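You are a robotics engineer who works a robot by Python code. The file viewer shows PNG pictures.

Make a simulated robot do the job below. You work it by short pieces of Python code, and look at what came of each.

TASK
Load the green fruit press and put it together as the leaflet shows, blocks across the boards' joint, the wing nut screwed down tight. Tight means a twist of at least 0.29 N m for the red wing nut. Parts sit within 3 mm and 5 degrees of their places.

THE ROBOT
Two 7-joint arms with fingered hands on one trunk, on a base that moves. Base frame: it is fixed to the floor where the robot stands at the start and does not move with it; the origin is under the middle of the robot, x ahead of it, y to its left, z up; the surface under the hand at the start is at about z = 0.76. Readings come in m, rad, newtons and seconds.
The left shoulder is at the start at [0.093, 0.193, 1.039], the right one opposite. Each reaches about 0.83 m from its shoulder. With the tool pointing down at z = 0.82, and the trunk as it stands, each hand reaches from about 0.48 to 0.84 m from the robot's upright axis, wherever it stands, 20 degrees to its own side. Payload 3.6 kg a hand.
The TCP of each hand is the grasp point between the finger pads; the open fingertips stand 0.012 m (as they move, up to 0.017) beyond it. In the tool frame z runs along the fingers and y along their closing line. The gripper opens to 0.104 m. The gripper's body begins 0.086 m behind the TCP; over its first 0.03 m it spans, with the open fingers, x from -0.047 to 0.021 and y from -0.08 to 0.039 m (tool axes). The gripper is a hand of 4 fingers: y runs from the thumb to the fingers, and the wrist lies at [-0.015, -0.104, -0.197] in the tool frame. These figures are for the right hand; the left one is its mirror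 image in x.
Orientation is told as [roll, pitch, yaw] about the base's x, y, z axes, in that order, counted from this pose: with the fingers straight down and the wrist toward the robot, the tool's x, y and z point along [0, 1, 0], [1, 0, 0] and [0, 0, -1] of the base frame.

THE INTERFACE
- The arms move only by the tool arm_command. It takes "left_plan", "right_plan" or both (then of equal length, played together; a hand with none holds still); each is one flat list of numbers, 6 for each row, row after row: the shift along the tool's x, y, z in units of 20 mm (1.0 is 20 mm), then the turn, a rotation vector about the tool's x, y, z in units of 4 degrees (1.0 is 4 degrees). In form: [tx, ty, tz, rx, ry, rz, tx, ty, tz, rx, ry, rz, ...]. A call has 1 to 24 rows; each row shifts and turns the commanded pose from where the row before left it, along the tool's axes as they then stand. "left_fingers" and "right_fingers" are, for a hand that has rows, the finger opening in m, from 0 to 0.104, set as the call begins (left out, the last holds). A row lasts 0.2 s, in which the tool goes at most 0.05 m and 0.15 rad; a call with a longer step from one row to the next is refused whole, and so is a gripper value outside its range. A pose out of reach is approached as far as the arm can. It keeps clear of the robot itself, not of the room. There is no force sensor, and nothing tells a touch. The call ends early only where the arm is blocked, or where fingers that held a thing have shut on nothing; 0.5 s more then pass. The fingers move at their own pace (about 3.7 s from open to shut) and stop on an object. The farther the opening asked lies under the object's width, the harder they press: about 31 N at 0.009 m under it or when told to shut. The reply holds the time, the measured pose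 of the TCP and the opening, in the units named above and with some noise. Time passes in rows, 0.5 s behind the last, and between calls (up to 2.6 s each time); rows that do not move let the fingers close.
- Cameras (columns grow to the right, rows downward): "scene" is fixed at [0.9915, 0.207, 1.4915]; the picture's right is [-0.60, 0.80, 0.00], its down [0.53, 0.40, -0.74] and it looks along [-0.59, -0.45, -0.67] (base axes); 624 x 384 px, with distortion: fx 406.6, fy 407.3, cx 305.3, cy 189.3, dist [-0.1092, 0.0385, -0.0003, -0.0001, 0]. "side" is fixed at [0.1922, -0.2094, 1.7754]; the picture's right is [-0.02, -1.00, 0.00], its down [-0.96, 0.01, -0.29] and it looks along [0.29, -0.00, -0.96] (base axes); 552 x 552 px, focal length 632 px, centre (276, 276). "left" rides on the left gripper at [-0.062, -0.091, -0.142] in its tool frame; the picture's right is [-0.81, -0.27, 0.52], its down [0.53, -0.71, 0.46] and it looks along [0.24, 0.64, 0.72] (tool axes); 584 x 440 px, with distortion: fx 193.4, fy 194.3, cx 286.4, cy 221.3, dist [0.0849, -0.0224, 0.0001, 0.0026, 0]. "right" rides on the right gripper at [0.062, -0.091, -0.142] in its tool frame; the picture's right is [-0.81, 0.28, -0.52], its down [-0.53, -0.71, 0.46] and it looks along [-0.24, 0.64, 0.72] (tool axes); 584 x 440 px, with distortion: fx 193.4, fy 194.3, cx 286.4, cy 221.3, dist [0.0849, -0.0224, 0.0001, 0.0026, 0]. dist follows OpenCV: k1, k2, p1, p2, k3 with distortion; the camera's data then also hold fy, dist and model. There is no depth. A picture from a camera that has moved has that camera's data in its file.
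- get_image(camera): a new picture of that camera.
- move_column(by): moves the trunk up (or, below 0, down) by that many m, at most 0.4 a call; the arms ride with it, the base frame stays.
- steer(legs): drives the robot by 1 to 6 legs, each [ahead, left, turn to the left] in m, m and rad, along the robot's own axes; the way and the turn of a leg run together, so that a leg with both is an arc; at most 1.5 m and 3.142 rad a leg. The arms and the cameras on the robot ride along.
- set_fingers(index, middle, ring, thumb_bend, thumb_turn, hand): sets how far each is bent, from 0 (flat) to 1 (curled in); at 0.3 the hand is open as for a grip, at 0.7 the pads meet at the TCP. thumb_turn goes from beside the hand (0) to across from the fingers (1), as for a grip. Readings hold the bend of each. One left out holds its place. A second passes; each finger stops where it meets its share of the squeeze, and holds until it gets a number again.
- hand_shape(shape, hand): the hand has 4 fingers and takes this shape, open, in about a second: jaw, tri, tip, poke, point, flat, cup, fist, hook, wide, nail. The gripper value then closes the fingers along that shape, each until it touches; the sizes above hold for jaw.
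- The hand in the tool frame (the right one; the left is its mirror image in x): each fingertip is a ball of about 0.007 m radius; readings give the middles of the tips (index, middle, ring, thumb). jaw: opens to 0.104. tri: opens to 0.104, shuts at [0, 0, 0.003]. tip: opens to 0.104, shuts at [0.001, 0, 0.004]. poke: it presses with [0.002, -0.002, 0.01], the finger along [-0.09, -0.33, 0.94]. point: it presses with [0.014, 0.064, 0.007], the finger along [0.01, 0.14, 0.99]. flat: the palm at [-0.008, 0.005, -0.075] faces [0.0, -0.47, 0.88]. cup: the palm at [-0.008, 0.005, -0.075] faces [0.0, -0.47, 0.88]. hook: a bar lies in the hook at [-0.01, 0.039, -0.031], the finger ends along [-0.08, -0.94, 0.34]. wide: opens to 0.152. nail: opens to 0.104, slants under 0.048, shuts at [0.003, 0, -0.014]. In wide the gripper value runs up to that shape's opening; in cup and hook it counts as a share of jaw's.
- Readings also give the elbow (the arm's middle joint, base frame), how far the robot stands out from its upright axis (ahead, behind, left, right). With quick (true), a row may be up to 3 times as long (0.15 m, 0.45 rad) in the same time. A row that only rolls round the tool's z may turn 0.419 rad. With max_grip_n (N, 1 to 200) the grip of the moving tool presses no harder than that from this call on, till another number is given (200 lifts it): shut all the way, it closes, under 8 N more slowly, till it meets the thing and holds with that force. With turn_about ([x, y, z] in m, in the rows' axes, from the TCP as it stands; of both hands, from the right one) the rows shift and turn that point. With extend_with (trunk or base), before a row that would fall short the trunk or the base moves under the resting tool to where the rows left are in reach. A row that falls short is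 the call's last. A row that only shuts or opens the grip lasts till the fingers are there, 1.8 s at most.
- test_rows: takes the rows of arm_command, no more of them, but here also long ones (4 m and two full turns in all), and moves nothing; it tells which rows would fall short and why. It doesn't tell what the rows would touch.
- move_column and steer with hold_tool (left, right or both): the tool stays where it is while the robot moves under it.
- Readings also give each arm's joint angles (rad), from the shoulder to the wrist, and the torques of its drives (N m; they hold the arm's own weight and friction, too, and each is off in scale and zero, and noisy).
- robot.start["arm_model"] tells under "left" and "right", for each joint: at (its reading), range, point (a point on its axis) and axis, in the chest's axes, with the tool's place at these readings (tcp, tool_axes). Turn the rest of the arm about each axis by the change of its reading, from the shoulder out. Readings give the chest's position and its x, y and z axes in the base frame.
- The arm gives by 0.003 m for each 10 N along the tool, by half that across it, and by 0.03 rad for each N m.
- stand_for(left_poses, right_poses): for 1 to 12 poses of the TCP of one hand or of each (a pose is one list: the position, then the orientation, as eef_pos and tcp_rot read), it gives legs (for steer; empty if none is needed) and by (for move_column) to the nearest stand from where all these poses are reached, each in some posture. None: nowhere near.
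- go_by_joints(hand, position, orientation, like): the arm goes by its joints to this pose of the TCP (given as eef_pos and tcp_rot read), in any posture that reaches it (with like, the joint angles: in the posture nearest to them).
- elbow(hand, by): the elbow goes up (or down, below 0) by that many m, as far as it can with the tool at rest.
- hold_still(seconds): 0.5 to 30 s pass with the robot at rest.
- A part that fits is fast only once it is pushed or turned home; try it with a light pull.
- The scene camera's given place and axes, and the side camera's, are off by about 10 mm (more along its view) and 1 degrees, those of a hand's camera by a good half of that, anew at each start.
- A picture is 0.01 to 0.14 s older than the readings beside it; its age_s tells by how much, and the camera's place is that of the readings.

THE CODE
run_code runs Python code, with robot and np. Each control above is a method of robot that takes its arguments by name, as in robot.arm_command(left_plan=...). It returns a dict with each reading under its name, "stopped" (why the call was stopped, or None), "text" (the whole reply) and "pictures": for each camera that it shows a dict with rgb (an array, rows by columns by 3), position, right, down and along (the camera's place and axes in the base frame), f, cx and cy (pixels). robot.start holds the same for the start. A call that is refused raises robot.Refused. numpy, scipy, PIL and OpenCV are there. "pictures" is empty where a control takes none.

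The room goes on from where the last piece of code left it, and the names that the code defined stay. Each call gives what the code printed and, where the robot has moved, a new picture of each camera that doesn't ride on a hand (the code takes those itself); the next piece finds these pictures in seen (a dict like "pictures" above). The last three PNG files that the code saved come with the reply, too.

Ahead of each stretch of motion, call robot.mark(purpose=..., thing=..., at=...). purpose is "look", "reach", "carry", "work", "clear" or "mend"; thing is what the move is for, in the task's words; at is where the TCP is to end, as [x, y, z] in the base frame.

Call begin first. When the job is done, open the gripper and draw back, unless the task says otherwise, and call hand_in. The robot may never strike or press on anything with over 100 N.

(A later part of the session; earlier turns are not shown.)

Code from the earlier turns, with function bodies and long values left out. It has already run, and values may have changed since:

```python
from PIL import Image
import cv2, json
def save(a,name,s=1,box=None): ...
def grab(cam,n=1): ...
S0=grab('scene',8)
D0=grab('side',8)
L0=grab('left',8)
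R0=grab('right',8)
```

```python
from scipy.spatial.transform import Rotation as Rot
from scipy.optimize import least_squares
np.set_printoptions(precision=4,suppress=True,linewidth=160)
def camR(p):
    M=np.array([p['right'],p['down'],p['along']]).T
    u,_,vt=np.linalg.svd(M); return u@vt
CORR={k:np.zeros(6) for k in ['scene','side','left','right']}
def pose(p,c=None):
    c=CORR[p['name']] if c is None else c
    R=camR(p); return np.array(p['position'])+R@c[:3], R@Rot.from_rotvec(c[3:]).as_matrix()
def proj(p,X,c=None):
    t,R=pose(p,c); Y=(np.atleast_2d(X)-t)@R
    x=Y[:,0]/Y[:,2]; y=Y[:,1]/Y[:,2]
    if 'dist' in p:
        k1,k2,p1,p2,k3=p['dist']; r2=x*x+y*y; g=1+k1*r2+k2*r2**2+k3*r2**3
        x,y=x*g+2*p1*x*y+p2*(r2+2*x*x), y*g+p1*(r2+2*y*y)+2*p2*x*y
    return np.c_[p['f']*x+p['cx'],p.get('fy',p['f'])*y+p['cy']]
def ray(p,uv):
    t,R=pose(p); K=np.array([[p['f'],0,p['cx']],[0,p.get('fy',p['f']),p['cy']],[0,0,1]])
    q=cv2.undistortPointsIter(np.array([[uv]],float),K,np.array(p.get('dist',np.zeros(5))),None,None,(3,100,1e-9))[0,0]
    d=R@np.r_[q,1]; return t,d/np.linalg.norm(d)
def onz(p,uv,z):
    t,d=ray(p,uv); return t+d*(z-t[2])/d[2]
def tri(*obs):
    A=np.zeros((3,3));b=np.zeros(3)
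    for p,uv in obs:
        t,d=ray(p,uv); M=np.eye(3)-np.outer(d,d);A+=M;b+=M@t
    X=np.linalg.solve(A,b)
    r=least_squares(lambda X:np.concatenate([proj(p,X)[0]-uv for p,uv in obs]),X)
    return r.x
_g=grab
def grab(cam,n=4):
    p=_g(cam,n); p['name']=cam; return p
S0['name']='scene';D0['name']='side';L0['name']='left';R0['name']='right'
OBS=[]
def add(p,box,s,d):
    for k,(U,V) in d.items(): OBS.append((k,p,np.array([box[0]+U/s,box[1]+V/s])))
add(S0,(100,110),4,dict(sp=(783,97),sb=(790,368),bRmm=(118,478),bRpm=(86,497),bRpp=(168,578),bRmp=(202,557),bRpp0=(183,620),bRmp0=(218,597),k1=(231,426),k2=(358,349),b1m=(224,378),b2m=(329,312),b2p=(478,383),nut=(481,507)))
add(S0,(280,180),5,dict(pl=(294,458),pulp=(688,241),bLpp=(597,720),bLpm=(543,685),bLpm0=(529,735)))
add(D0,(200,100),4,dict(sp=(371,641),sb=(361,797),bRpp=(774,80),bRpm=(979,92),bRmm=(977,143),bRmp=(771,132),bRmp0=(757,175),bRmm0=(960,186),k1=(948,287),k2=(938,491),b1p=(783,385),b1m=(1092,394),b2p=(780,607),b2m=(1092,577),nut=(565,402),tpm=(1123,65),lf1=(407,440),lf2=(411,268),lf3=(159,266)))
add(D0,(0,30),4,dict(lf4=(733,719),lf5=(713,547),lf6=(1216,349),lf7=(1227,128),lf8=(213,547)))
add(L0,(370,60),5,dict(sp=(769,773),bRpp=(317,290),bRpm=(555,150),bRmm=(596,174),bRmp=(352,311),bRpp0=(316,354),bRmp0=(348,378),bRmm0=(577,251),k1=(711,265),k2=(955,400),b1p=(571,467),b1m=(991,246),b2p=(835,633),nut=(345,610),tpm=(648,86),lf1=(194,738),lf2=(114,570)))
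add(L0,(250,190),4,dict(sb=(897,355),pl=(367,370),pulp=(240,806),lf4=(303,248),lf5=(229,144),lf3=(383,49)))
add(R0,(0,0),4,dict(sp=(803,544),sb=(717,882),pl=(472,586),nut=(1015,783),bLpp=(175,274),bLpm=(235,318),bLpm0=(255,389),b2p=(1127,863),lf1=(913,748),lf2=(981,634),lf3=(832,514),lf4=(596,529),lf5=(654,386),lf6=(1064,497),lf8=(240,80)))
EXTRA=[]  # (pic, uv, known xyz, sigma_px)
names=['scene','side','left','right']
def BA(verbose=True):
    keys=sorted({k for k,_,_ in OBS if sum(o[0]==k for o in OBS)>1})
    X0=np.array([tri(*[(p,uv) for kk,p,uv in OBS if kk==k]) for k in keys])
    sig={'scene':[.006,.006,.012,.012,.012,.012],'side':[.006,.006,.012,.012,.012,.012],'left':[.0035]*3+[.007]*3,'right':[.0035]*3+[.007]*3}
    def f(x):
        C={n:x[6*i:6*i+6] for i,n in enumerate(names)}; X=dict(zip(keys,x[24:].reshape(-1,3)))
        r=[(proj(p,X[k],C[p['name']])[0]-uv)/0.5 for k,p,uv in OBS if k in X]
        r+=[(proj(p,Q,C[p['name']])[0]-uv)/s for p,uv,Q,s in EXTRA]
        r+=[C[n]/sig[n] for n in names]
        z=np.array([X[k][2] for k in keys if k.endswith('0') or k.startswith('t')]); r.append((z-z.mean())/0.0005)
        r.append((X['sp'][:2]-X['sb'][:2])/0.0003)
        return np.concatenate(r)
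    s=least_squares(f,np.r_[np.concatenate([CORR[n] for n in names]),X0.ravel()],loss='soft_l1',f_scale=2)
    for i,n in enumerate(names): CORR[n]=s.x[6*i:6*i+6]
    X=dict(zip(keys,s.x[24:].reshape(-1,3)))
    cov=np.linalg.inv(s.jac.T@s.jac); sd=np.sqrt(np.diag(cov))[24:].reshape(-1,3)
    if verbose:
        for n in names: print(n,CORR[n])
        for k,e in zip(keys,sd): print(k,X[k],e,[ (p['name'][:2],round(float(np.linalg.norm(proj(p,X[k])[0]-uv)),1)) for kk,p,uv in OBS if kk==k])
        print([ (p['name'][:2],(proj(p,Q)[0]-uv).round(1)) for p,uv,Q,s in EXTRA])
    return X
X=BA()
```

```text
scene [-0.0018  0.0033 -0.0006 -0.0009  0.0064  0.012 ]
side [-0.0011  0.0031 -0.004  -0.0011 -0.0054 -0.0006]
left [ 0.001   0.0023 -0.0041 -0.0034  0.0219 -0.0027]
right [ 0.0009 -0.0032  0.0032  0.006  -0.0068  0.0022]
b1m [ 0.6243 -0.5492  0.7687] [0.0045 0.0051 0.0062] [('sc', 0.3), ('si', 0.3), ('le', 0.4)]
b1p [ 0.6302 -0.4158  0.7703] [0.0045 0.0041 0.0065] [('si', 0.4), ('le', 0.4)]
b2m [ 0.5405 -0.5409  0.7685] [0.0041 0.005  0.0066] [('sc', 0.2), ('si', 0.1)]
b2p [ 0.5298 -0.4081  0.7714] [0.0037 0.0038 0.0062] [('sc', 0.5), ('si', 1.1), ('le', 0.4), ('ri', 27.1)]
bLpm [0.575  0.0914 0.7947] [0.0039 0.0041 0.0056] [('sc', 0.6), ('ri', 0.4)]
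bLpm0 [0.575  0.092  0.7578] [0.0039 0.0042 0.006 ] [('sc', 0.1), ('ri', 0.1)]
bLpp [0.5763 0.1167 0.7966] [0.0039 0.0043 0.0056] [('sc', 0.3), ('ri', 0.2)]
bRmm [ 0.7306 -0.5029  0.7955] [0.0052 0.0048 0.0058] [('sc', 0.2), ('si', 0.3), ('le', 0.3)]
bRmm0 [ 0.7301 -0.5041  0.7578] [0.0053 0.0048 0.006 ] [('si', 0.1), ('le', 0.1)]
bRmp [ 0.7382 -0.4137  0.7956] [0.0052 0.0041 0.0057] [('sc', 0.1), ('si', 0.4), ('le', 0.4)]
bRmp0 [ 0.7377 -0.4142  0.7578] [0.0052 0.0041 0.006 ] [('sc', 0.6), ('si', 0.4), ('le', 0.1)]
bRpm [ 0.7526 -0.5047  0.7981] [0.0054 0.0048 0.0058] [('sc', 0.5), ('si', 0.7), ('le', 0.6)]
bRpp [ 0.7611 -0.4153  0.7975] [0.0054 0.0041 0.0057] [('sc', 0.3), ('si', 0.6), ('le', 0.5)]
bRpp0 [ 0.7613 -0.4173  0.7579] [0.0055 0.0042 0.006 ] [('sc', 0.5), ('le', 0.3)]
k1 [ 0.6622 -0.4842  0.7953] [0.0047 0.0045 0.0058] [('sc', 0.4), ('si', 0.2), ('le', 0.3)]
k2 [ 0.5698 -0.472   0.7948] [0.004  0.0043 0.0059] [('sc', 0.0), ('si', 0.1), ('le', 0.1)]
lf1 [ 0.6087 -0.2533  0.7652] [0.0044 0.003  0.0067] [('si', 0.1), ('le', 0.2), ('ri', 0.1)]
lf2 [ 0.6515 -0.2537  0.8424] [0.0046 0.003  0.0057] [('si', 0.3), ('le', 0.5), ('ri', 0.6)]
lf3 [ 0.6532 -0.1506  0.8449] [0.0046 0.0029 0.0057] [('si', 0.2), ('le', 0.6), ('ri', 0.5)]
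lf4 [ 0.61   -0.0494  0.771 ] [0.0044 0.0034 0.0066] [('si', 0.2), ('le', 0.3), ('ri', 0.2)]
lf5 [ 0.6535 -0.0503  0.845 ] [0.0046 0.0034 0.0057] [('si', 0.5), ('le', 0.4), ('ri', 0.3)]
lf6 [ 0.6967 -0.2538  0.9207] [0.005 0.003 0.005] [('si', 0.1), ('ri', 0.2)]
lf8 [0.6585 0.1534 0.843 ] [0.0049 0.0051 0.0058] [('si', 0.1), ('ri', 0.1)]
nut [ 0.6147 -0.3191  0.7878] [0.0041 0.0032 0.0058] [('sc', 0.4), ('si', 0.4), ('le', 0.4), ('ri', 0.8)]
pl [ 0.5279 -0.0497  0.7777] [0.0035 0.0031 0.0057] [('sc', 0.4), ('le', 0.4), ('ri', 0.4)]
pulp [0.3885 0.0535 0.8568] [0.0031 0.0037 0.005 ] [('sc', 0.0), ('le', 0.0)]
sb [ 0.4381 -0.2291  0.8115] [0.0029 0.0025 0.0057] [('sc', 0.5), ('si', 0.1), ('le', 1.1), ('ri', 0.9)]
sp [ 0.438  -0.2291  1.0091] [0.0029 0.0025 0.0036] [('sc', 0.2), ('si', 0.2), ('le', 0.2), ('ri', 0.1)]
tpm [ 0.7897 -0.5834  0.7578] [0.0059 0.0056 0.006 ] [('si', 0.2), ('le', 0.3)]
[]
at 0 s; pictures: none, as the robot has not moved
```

```python
OBS=[(('b1p' if (k=='b2p' and p is R0) else k),p,uv) for k,p,uv in OBS]
X=BA(False)
R_0=np.array([[0,1,0],[1,0,0],[0,0,-1.]]).T
def Rof(rpy): return Rot.from_euler('xyz',rpy).as_matrix()@R_0
def rpy(R): return Rot.from_matrix(R@R_0.T).as_euler('xyz')
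ST=robot.start
def tips(h,st=None):
    st=st or ST
    return np.array(st[h+'_eef_pos'])+np.array(st[h+'_fingertips'])@Rof(st[h+'_tcp_rot']).T
def view(p,box,s,pts=(),curves=(),balls=(),name=None,gam=1):
    a=np.clip(p['rgb'],0,255)[box[1]:box[3],box[0]:box[2]]
    a=(255*(a/255)**gam).astype(np.uint8)
    im=np.array(Image.fromarray(a).resize((int(a.shape[1]*s),int(a.shape[0]*s)),Image.BICUBIC)).copy()
    T=lambda X:(proj(p,X)-np.array(box[:2]))*s
    for X in pts:
        for q in T(X): cv2.drawMarker(im,tuple(int(v) for v in q),(255,0,255),cv2.MARKER_CROSS,10,1)
    for C in curves:
        cv2.polylines(im,[(T(C)*16).astype(np.int32)],False,(0,255,255),1,cv2.LINE_AA,4)
    for X in balls:
        t,R=pose(p); q=T(X)[0]; d=X-t; d/=np.linalg.norm(d); e=np.cross(d,[0.1,0.2,1]); e/=np.linalg.norm(e); g=np.cross(d,e)
        th=np.linspace(0,2*np.pi,40)[:,None]
        cv2.polylines(im,[(T(X+0.007*(e*np.cos(th)+g*np.sin(th)))*16).astype(np.int32)],False,(255,0,0),1,cv2.LINE_AA,4)
    if name: Image.fromarray(im).save(name)
    return im
def around(p,X,w,h=None):
    h=h or w
    u,v=proj(p,X)[0]; H,W=p['rgb'].shape[:2]
    x0=int(np.clip(u-w/2,0,W-w)); y0=int(np.clip(v-h/2,0,H-h)); return (x0,y0,x0+w,y0+h)
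def mosaic(ims,name,n=2):
    H=max(i.shape[0] for i in ims);W=max(i.shape[1] for i in ims)
    m=np.zeros((H*((len(ims)+n-1)//n),W*n,3),np.uint8)
    for k,i in enumerate(ims): m[H*(k//n):H*(k//n)+i.shape[0],W*(k%n):W*(k%n)+i.shape[1]]=i
    Image.fromarray(m).save(name)
def circ(c,r,z=None):
    th=np.linspace(0,2*np.pi,80); return np.c_[c[0]+r*np.cos(th),c[1]+r*np.sin(th),np.full(80,c[2] if z is None else z)]
ims=[]
for p,h,i in [(S0,'left',1),(S0,'right',1),(L0,'left',0),(L0,'left',3),(R0,'right',0),(R0,'right',3)]:
    b=around(p,tips(h)[i],50); print(p['name'],h,b, proj(p,tips(h)).round(1).tolist()); ims.append(view(p,b,10,balls=tips(h),gam=0.7))
mosaic(ims,'a.png',3)
ims=[]
for p,h,i in [(D0,'left',0),(D0,'left',3),(D0,'right',0),(D0,'right',3)]:
    b=around(p,tips(h)[i],50); print(p['name'],h,b); ims.append(view(p,b,10,balls=tips(h),gam=0.7))
mosaic(ims,'b.png',2)
```

```text
scene left (320, 149, 370, 199) [[337.4, 170.1], [345.9, 174.3], [355.0, 177.1], [374.7, 138.5]]
scene right (228, 73, 278, 123) [[260.2, 100.3], [253.9, 98.7], [248.3, 95.3], [289.9, 80.0]]
left left (246, 184, 296, 234) [[271.5, 210.0], [259.4, 217.6], [245.8, 224.2], [301.5, 321.3]]
left left (276, 296, 326, 346) [[271.5, 210.0], [259.4, 217.6], [245.8, 224.2], [301.5, 321.3]]
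right right (270, 193, 320, 243) [[295.3, 218.5], [307.9, 226.9], [321.4, 232.6], [259.8, 342.3]]
right right (234, 317, 284, 367) [[295.3, 218.5], [307.9, 226.9], [321.4, 232.6], [259.8, 342.3]]
side left (133, 146, 183, 196)
side left (124, 235, 174, 285)
side right (374, 259, 424, 309)
side right (386, 354, 436, 404)
at 0 s; pictures: a.png, b.png
```

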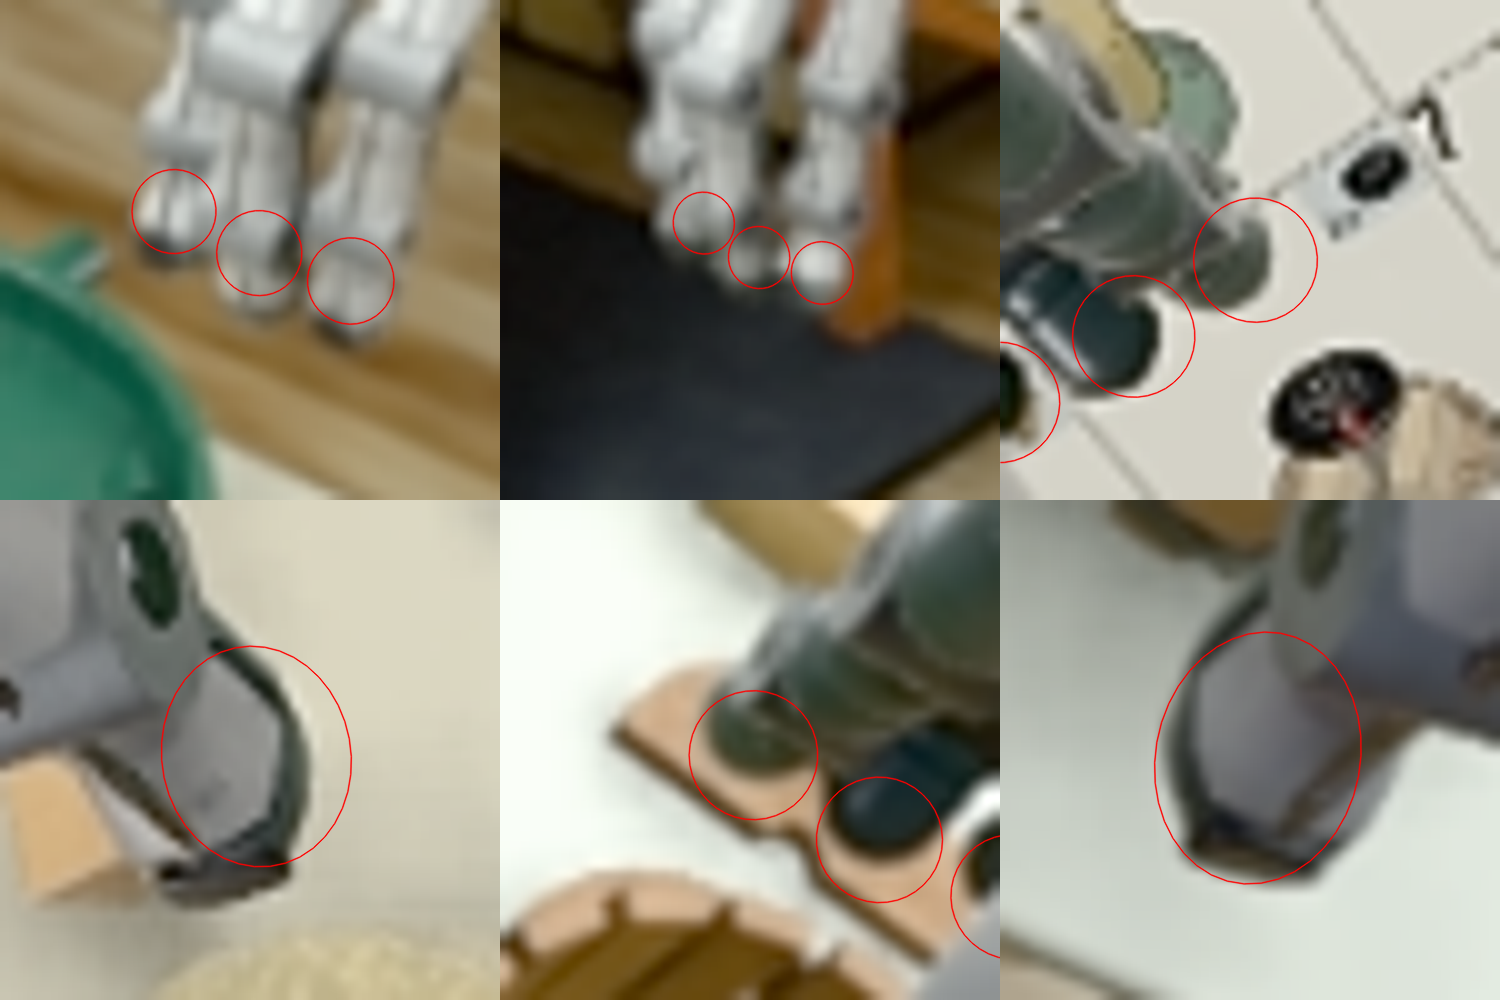

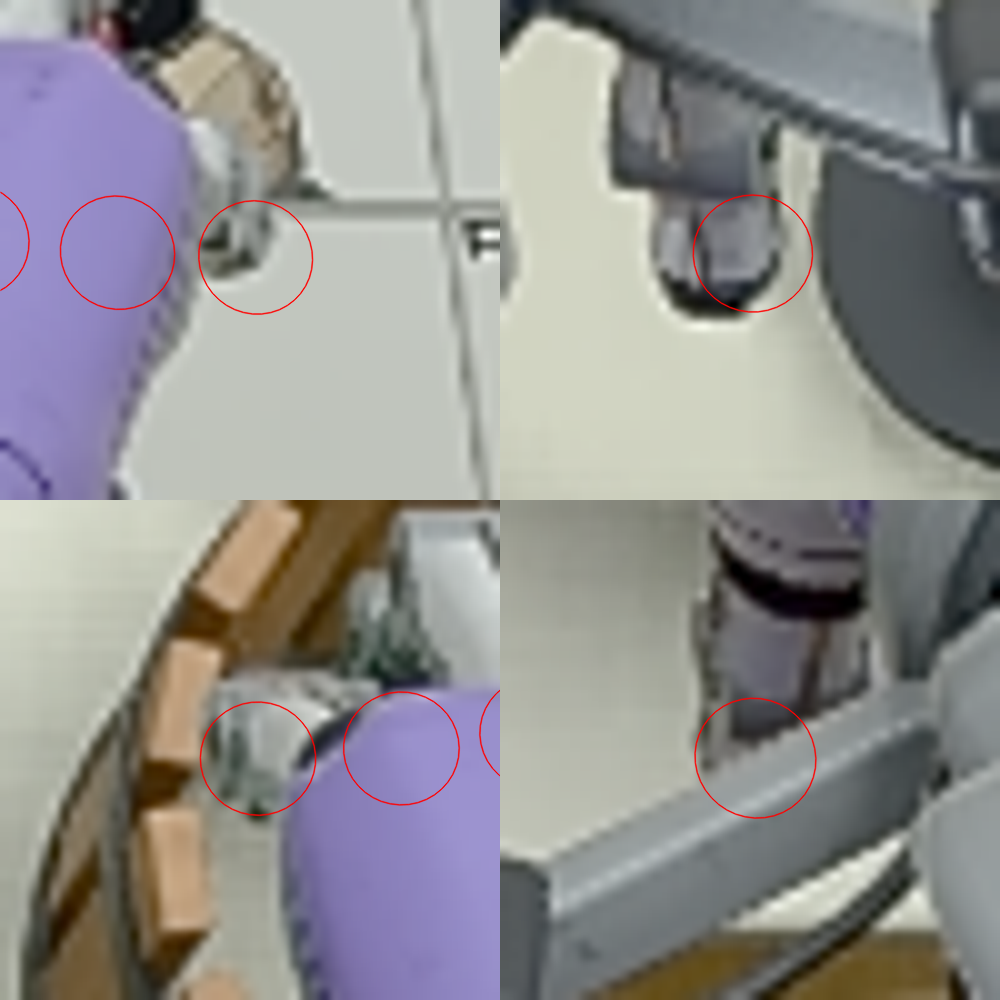

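```python
tl,tr=tips('left'),tips('right')
EXTRA=[(S0,np.array(u),Q,1.0) for u,Q in [((337,171),tl[0]),((345.8,176),tl[1]),((355,178.3),tl[2]),((259.8,100.2),tr[0]),((253,99.2),tr[1])]]
EXTRA+=[(L0,np.array(u),Q,2.0) for u,Q in [((267.8,209.5),tl[0]),((256,217.5),tl[1]),((297.8,323),tl[3])]]
EXTRA+=[(R0,np.array(u),Q,2.0) for u,Q in [((296.5,215.5),tr[0]),((309,223),tr[1]),((260.8,342),tr[3])]]
EXTRA+=[(D0,np.array(u),Q,1.3) for u,Q in [((154.8,169.5),tl[0]),((145.6,260.2),tl[3]),((400.2,284.2),tr[0])]]
X=BA()
```

```text
scene [-0.0006  0.0001  0.0106 -0.0022  0.0057  0.0141]
side [-0.0006  0.0021  0.0029 -0.0044 -0.0044  0.002 ]
left [ 0.0041  0.0025 -0.0034 -0.003   0.0241  0.0013]
right [-0.0003 -0.0013  0.0046  0.0095 -0.0039  0.    ]
b1m [ 0.6193 -0.5484  0.7694] [0.0018 0.0021 0.0025] [('sc', 0.3), ('si', 0.2), ('le', 0.3)]
b1p [ 0.6259 -0.4167  0.7697] [0.002  0.0017 0.0031] [('si', 0.3), ('le', 0.6), ('ri', 0.4)]
b2m [ 0.5364 -0.5399  0.7693] [0.0017 0.0021 0.0029] [('sc', 0.3), ('si', 0.2)]
b2p [ 0.5257 -0.4086  0.7704] [0.0014 0.0016 0.0025] [('sc', 0.5), ('si', 0.6), ('le', 0.3)]
bLpm [0.5718 0.0869 0.796 ] [0.0016 0.0017 0.0021] [('sc', 0.7), ('ri', 0.4)]
bLpm0 [0.5719 0.0875 0.7592] [0.0016 0.0017 0.0021] [('sc', 0.2), ('ri', 0.2)]
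bLpp [0.5731 0.112  0.7979] [0.0016 0.0017 0.0021] [('sc', 0.2), ('ri', 0.2)]
bRmm [ 0.7246 -0.5026  0.7962] [0.0019 0.002  0.0023] [('sc', 0.3), ('si', 0.4), ('le', 0.4)]
bRmm0 [ 0.7239 -0.5036  0.7591] [0.0021 0.002  0.0022] [('si', 0.1), ('le', 0.1)]
bRmp [ 0.7324 -0.4141  0.7964] [0.0019 0.0017 0.0023] [('sc', 0.1), ('si', 0.4), ('le', 0.4)]
bRmp0 [ 0.7317 -0.4146  0.7591] [0.0019 0.0017 0.0022] [('sc', 0.6), ('si', 0.4), ('le', 0.1)]
bRpm [ 0.7465 -0.5045  0.7988] [0.002  0.002  0.0024] [('sc', 0.4), ('si', 0.7), ('le', 0.7)]
bRpp [ 0.755  -0.4158  0.7983] [0.0019 0.0018 0.0023] [('sc', 0.3), ('si', 0.6), ('le', 0.5)]
bRpp0 [ 0.7552 -0.4178  0.7591] [0.0021 0.0019 0.0022] [('sc', 0.4), ('le', 0.3)]
k1 [ 0.657  -0.4839  0.7961] [0.0017 0.0019 0.0023] [('sc', 0.4), ('si', 0.3), ('le', 0.3)]
k2 [ 0.5655 -0.4716  0.7955] [0.0015 0.0018 0.0023] [('sc', 0.0), ('si', 0.1), ('le', 0.1)]
lf1 [ 0.6035 -0.2544  0.7694] [0.002  0.0012 0.0035] [('si', 0.3), ('le', 0.2), ('ri', 0.2)]
lf2 [ 0.6458 -0.2549  0.8456] [0.002  0.0011 0.0027] [('si', 0.2), ('le', 0.3), ('ri', 0.4)]
lf3 [ 0.6477 -0.1533  0.8481] [0.0021 0.0011 0.0029] [('si', 0.2), ('le', 0.7), ('ri', 0.6)]
lf4 [ 0.6058 -0.0531  0.7741] [0.0021 0.0015 0.0035] [('si', 0.3), ('le', 0.4), ('ri', 0.3)]
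lf5 [ 0.6485 -0.0541  0.8477] [0.0021 0.0014 0.0029] [('si', 0.6), ('le', 0.3), ('ri', 0.4)]
lf6 [ 0.6901 -0.2551  0.9238] [0.0022 0.0012 0.0026] [('si', 0.0), ('ri', 0.0)]
lf8 [0.6541 0.1478 0.8447] [0.0023 0.0025 0.0031] [('si', 0.2), ('ri', 0.2)]
nut [ 0.6104 -0.3198  0.7896] [0.0014 0.0012 0.0021] [('sc', 0.3), ('si', 0.4), ('le', 0.3), ('ri', 0.1)]
pl [ 0.5255 -0.0528  0.7794] [0.0013 0.0012 0.0021] [('sc', 0.2), ('le', 0.4), ('ri', 0.3)]
pulp [0.388  0.0499 0.8581] [0.0012 0.0014 0.002 ] [('sc', 0.0), ('le', 0.0)]
sb [ 0.4361 -0.2303  0.8127] [0.0008 0.0007 0.0021] [('sc', 0.6), ('si', 0.4), ('le', 0.9), ('ri', 0.6)]
sp [ 0.4361 -0.2303  1.0086] [0.0008 0.0007 0.0012] [('sc', 0.5), ('si', 0.3), ('le', 0.1), ('ri', 0.1)]
tpm [ 0.7826 -0.5823  0.7591] [0.0024 0.0024 0.0022] [('si', 0.2), ('le', 0.4)]
[('sc', array([0.6, 0.2])), ('sc', array([ 0.5, -0.6])), ('sc', array([ 0.6, -0.1])), ('sc', array([-0.3,  0.2])), ('sc', array([ 0.1, -0.4])), ('le', array([0.7, 0.4])), ('le', array([0.3, 0. ])), ('le', array([-0.5, -1.4])), ('ri', array([-0.7,  1.6])), ('ri', array([-0.5,  2.6])), ('ri', array([-0.1, -0.6])), ('si', array([0.9, 0.3])), ('si', array([ 0.8, -0.8])), ('si', array([-0.4, -0.3]))]
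at 0 s; pictures: none, as the robot has not moved
```

```python
def Z(box,s,pts): return [np.array([box[0]+U/s,box[1]+V/s]) for U,V in pts]
def fitcirc(obs,z=None,x0=None,r=None):
    # obs: list of (pic,[uv]); horizontal circle
    def f(x):
        zz=x[3] if z is None else z; rr=x[2] if r is None else r
        out=[]
        th=np.linspace(0,2*np.pi,1500); C=np.c_[x[0]+rr*np.cos(th),x[1]+rr*np.sin(th),np.full(1500,zz)]
        for p,uvs in obs:
            q=proj(p,C); 
            for uv in uvs:
                i=np.argmin(((q[:-1]-uv)**2).sum(1)); t=q[i+1]-q[i]; t/=np.linalg.norm(t); d=uv-q[i]; out.append(t[0]*d[1]-t[1]*d[0])
        return np.array(out)
    s=least_squares(f,x0,diff_step=1e-4); return s.x, float(np.sqrt(np.mean(s.fun**2)))
print('pulp bottom',fitcirc([(S0,Z((280,180),5,[(520,400),(550,450),(600,484),(670,497),(740,478),(785,435)]))],z=0.762,x0=[.388,.05,.06,.76]))
print('pulp top',fitcirc([(S0,Z((280,180),5,[(548,200),(600,157),(680,143),(760,165),(815,215),(835,275)])),(L0,Z((250,190),4,[(103,790),(130,665),(200,605),(120,900),(150,965)]))],x0=[.388,.05,.06,.855]))
print('pulp cs',fitcirc([(S0,Z((280,180),5,[(643,235),(685,209),(733,243),(692,275)])),(L0,Z((250,190),4,[(193,790),(235,736),(287,810),(248,877)]))],x0=[.388,.05,.02,.855]))
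print('pulp hole',fitcirc([(S0,Z((280,180),5,[(659,250),(683,234),(712,254),(688,272)])),(L0,Z((250,190),4,[(220,795),(245,757),(278,805),(252,846)]))],x0=[.388,.05,.01,.85]))
print('plate',fitcirc([(S0,Z((280,180),5,[(186,480),(290,393),(400,480),(220,418),(365,418)])),(L0,Z((250,190),4,[(292,375),(370,290),(310,430),(310,322)])),(R0,Z((0,0),4,[(342,590),(430,535),(540,563),(590,615)]))],x0=[.525,-.05,.045,.765]))
print('hub',fitcirc([(S0,Z((280,180),5,[(248,458),(342,458),(294,492)])),(L0,Z((250,190),4,[(332,368),(366,333),(402,372),(368,409)])),(R0,Z((0,0),4,[(417,580),(526,597),(480,620)]))],x0=[.525,-.05,.02,.78]))
print('hubhole',fitcirc([(L0,Z((250,190),4,[(349,368),(366,351),(384,371),(368,388)]))],z=.779,x0=[.525,-.05,.01,.78]))
print('basket top outer',fitcirc([(S0,Z((100,110),4,[(401,145),(430,92),(520,63),(600,72),(648,135),(520,208),(450,200),(610,186)])),(D0,Z((200,100),4,[(750,780),(757,710),(782,655),(835,605),(895,575),(965,570),(1035,585),(1100,617),(1148,677),(1175,745),(1177,818),(1155,885),(778,860)]))],x0=[.41,-.45,.08,.87]))
print('basket top inner',fitcirc([(D0,Z((200,100),4,[(777,783),(782,718),(805,668),(848,622),(902,595),(1027,605),(1085,638),(1127,688),(1151,748),(1152,812),(1132,872),(798,846)]))],z=.875,x0=[.41,-.45,.08,.87]))
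print('basket bottom',fitcirc([(S0,Z((100,110),4,[(455,340),(495,358),(530,362),(570,357),(600,347)])),(R0,Z((0,0),4,[(928,1180),(945,1240),(990,1282)]))],z=.759,x0=[.41,-.45,.08,.87]))
print('tray outer',fitcirc([(D0,Z((200,100),4,[(88,790),(362,529),(636,790),(170,600),(555,600),(362,1057)])),(S0,Z((100,110),4,[(611,360),(700,256),(820,240),(965,345),(790,483)]))],x0=[.436,-.23,.11,.82]))
print('lugs',[ (onz(D0,uv,.8127)-X['sb']).round(4) for uv in Z((200,100),4,[(218,658),(505,658),(213,935),(510,935),(198,632),(527,632)])])
print('nut hub',fitcirc([(D0,Z((200,100),4,[(523,402),(607,402),(560,362),(575,442)])),(L0,Z((370,60),5,[(287,615),(406,605),(360,576),(320,646)]))],x0=[.61,-.32,.018,.79]))
print('nut hole',fitcirc([(D0,Z((200,100),4,[(543,402),(587,402),(565,382),(565,423)]))],z=.7896,x0=[.61,-.32,.008,.79]))
print('wing ends',tri((D0,Z((200,100),4,[(619,299)])[0]),(L0,Z((370,60),5,[(319,512)])[0])),tri((D0,Z((200,100),4,[(509,512)])[0]),(L0,Z((370,60),5,[(374,725)])[0])))
print('board1',fitcirc([(D0,Z((200,100),4,[(783,385),(1092,394),(820,305),(880,262),(940,252),(1010,272),(1065,325)]))],z=.7695,x0=[.62,-.48,.066,.77]))
print('board2',fitcirc([(D0,Z((200,100),4,[(780,607),(1092,577),(805,520),(860,465),(930,447),(1000,462),(1060,515)]))],z=.7695,x0=[.53,-.47,.066,.77]))
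print('blockL',[onz(S0,uv,.797) for uv in Z((280,180),5,[(654,531),(705,560),(597,720),(543,685)])])
print('knob d',np.linalg.norm(onz(D0,(200+932/4,100+287/4),.796)-onz(D0,(200+964/4,100+287/4),.796)))
print('spindle d',np.linalg.norm(onz(D0,(200+346/4,100+655/4),1.003)-onz(D0,(200+395/4,100+655/4),1.003)))
print('leaflet top',tri((D0,np.array([1253/4,30+40/4])),(R0,np.array([1204/4,296/4]))),tri((D0,np.array([40/4,30+42/4])),(S0,np.array([280+555/5,180+912/5]))))
print('table near edge',onz(D0,(250,397),.759),onz(S0,(280+964/5,180+388/5),.759))
```

```text
pulp bottom (array([0.3869, 0.05  , 0.0617, 0.76  ]), 0.3963633013009975)
pulp top (array([0.3887, 0.0498, 0.0607, 0.8559]), 0.4661887195209718)
pulp cs (array([0.3887, 0.05  , 0.0186, 0.8585]), 0.11274044807368523)
pulp hole (array([0.3884, 0.0497, 0.0117, 0.8509]), 0.30540926831270665)
plate (array([ 0.5262, -0.0525,  0.0458,  0.7652]), 0.23194942885334804)
hub (array([ 0.525 , -0.0533,  0.0193,  0.7797]), 0.28744447736587375)
hubhole (array([ 0.5256, -0.0532,  0.0093,  0.78  ]), 0.055501058113932404)
basket top outer (array([ 0.4225, -0.4473,  0.0775,  0.888 ]), 0.594390669158365)
basket top inner (array([ 0.4265, -0.4508,  0.0691,  0.87  ]), 0.22394805670061155)
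basket bottom (array([ 0.4236, -0.4488,  0.0754,  0.87  ]), 0.40631692049450674)
tray outer (array([ 0.4367, -0.2306,  0.1054,  0.8286]), 0.4203742055282454)
lugs [array([ 0.0573,  0.0554, -0.    ]), array([ 0.0553, -0.0586, -0.    ]), array([-0.0545,  0.0581, -0.    ]), array([-0.0564, -0.0563, -0.    ]), array([ 0.0683,  0.0633, -0.    ]), array([ 0.066 , -0.0678, -0.    ])]
nut hub (array([ 0.6124, -0.321 ,  0.0179,  0.7853]), 0.19863135200382595)
nut hole (array([ 0.6105, -0.3204,  0.0093,  0.79  ]), 0.019494908848615544)
wing ends [ 0.6593 -0.3461  0.7854] [ 0.5649 -0.2954  0.7838]
board1 (array([ 0.6205, -0.483 ,  0.0656,  0.77  ]), 0.5755643665719002)
board2 (array([ 0.5294, -0.4748,  0.0654,  0.77  ]), 0.6783804757280191)
blockL [array([0.4836, 0.0917, 0.797 ]), array([0.4844, 0.1146, 0.797 ]), array([0.5729, 0.1116, 0.797 ]), array([0.5715, 0.088 , 0.797 ])]
knob d 0.013495435694426365
spindle d 0.015617398196776076
leaflet top [ 0.7502 -0.2654  1.0254] [0.7594 0.156  1.0229]
table near edge [ 0.2908 -0.1645  0.759 ] [0.3031 0.1689 0.759 ]
at 0 s; pictures: none, as the robot has not moved
```

```python
mosaic([view(S0,(320,60,420,190),7,gam=.8),view(S0,(225,0,325,130),7,gam=.8)],'a.png')
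view(R0,(0,230,330,440),4,name='b.png',gam=.6)
view(S0,(340,100,624,384),4,name='c.png',gam=.7)
for uv in [(48,390),(20,435),(45,292),(198,357)]: print(uv,onz(R0,uv,0.0),onz(R0,uv,0.2))
for h in ['left','right']:
    import inspect
print([m for m in dir(robot) if not m.startswith('_')])
print(robot.stand_for(left_poses=[[0.423,-0.376,0.875,0,0,-1.57],[0.423,-0.376,1.15,0,0,-1.57],[0.436,-0.158,1.15,0,0,-1.57]],right_poses=[[0.423,-0.52,0.875,0,0,1.57],[0.423,-0.52,1.15,0,0,1.57],[0.436,-0.30,1.15,0,0,1.57]]))
```

```text
(48, 390) [ 0.0882 -0.1217  0.    ] [ 0.1168 -0.153   0.2   ]
(20, 435) [-0.0257 -0.1375  0.    ] [ 0.0223 -0.1661  0.2   ]
(45, 292) [0.3226 0.1132 0.    ] [0.3111 0.0418 0.2   ]
(198, 357) [ 0.3062 -0.5272  0.    ] [ 0.2975 -0.4892  0.2   ]
['Refused', 'start']
{'stopped': None, 'text': 'legs: [[0.075, -0.15, 0.0]]\nby: 0.1', 'legs': [[0.075, -0.15, 0.0]], 'by': 0.1, 'pictures': {}}
at 0 s; pictures: scene, side, a.png, b.png, c.png
```

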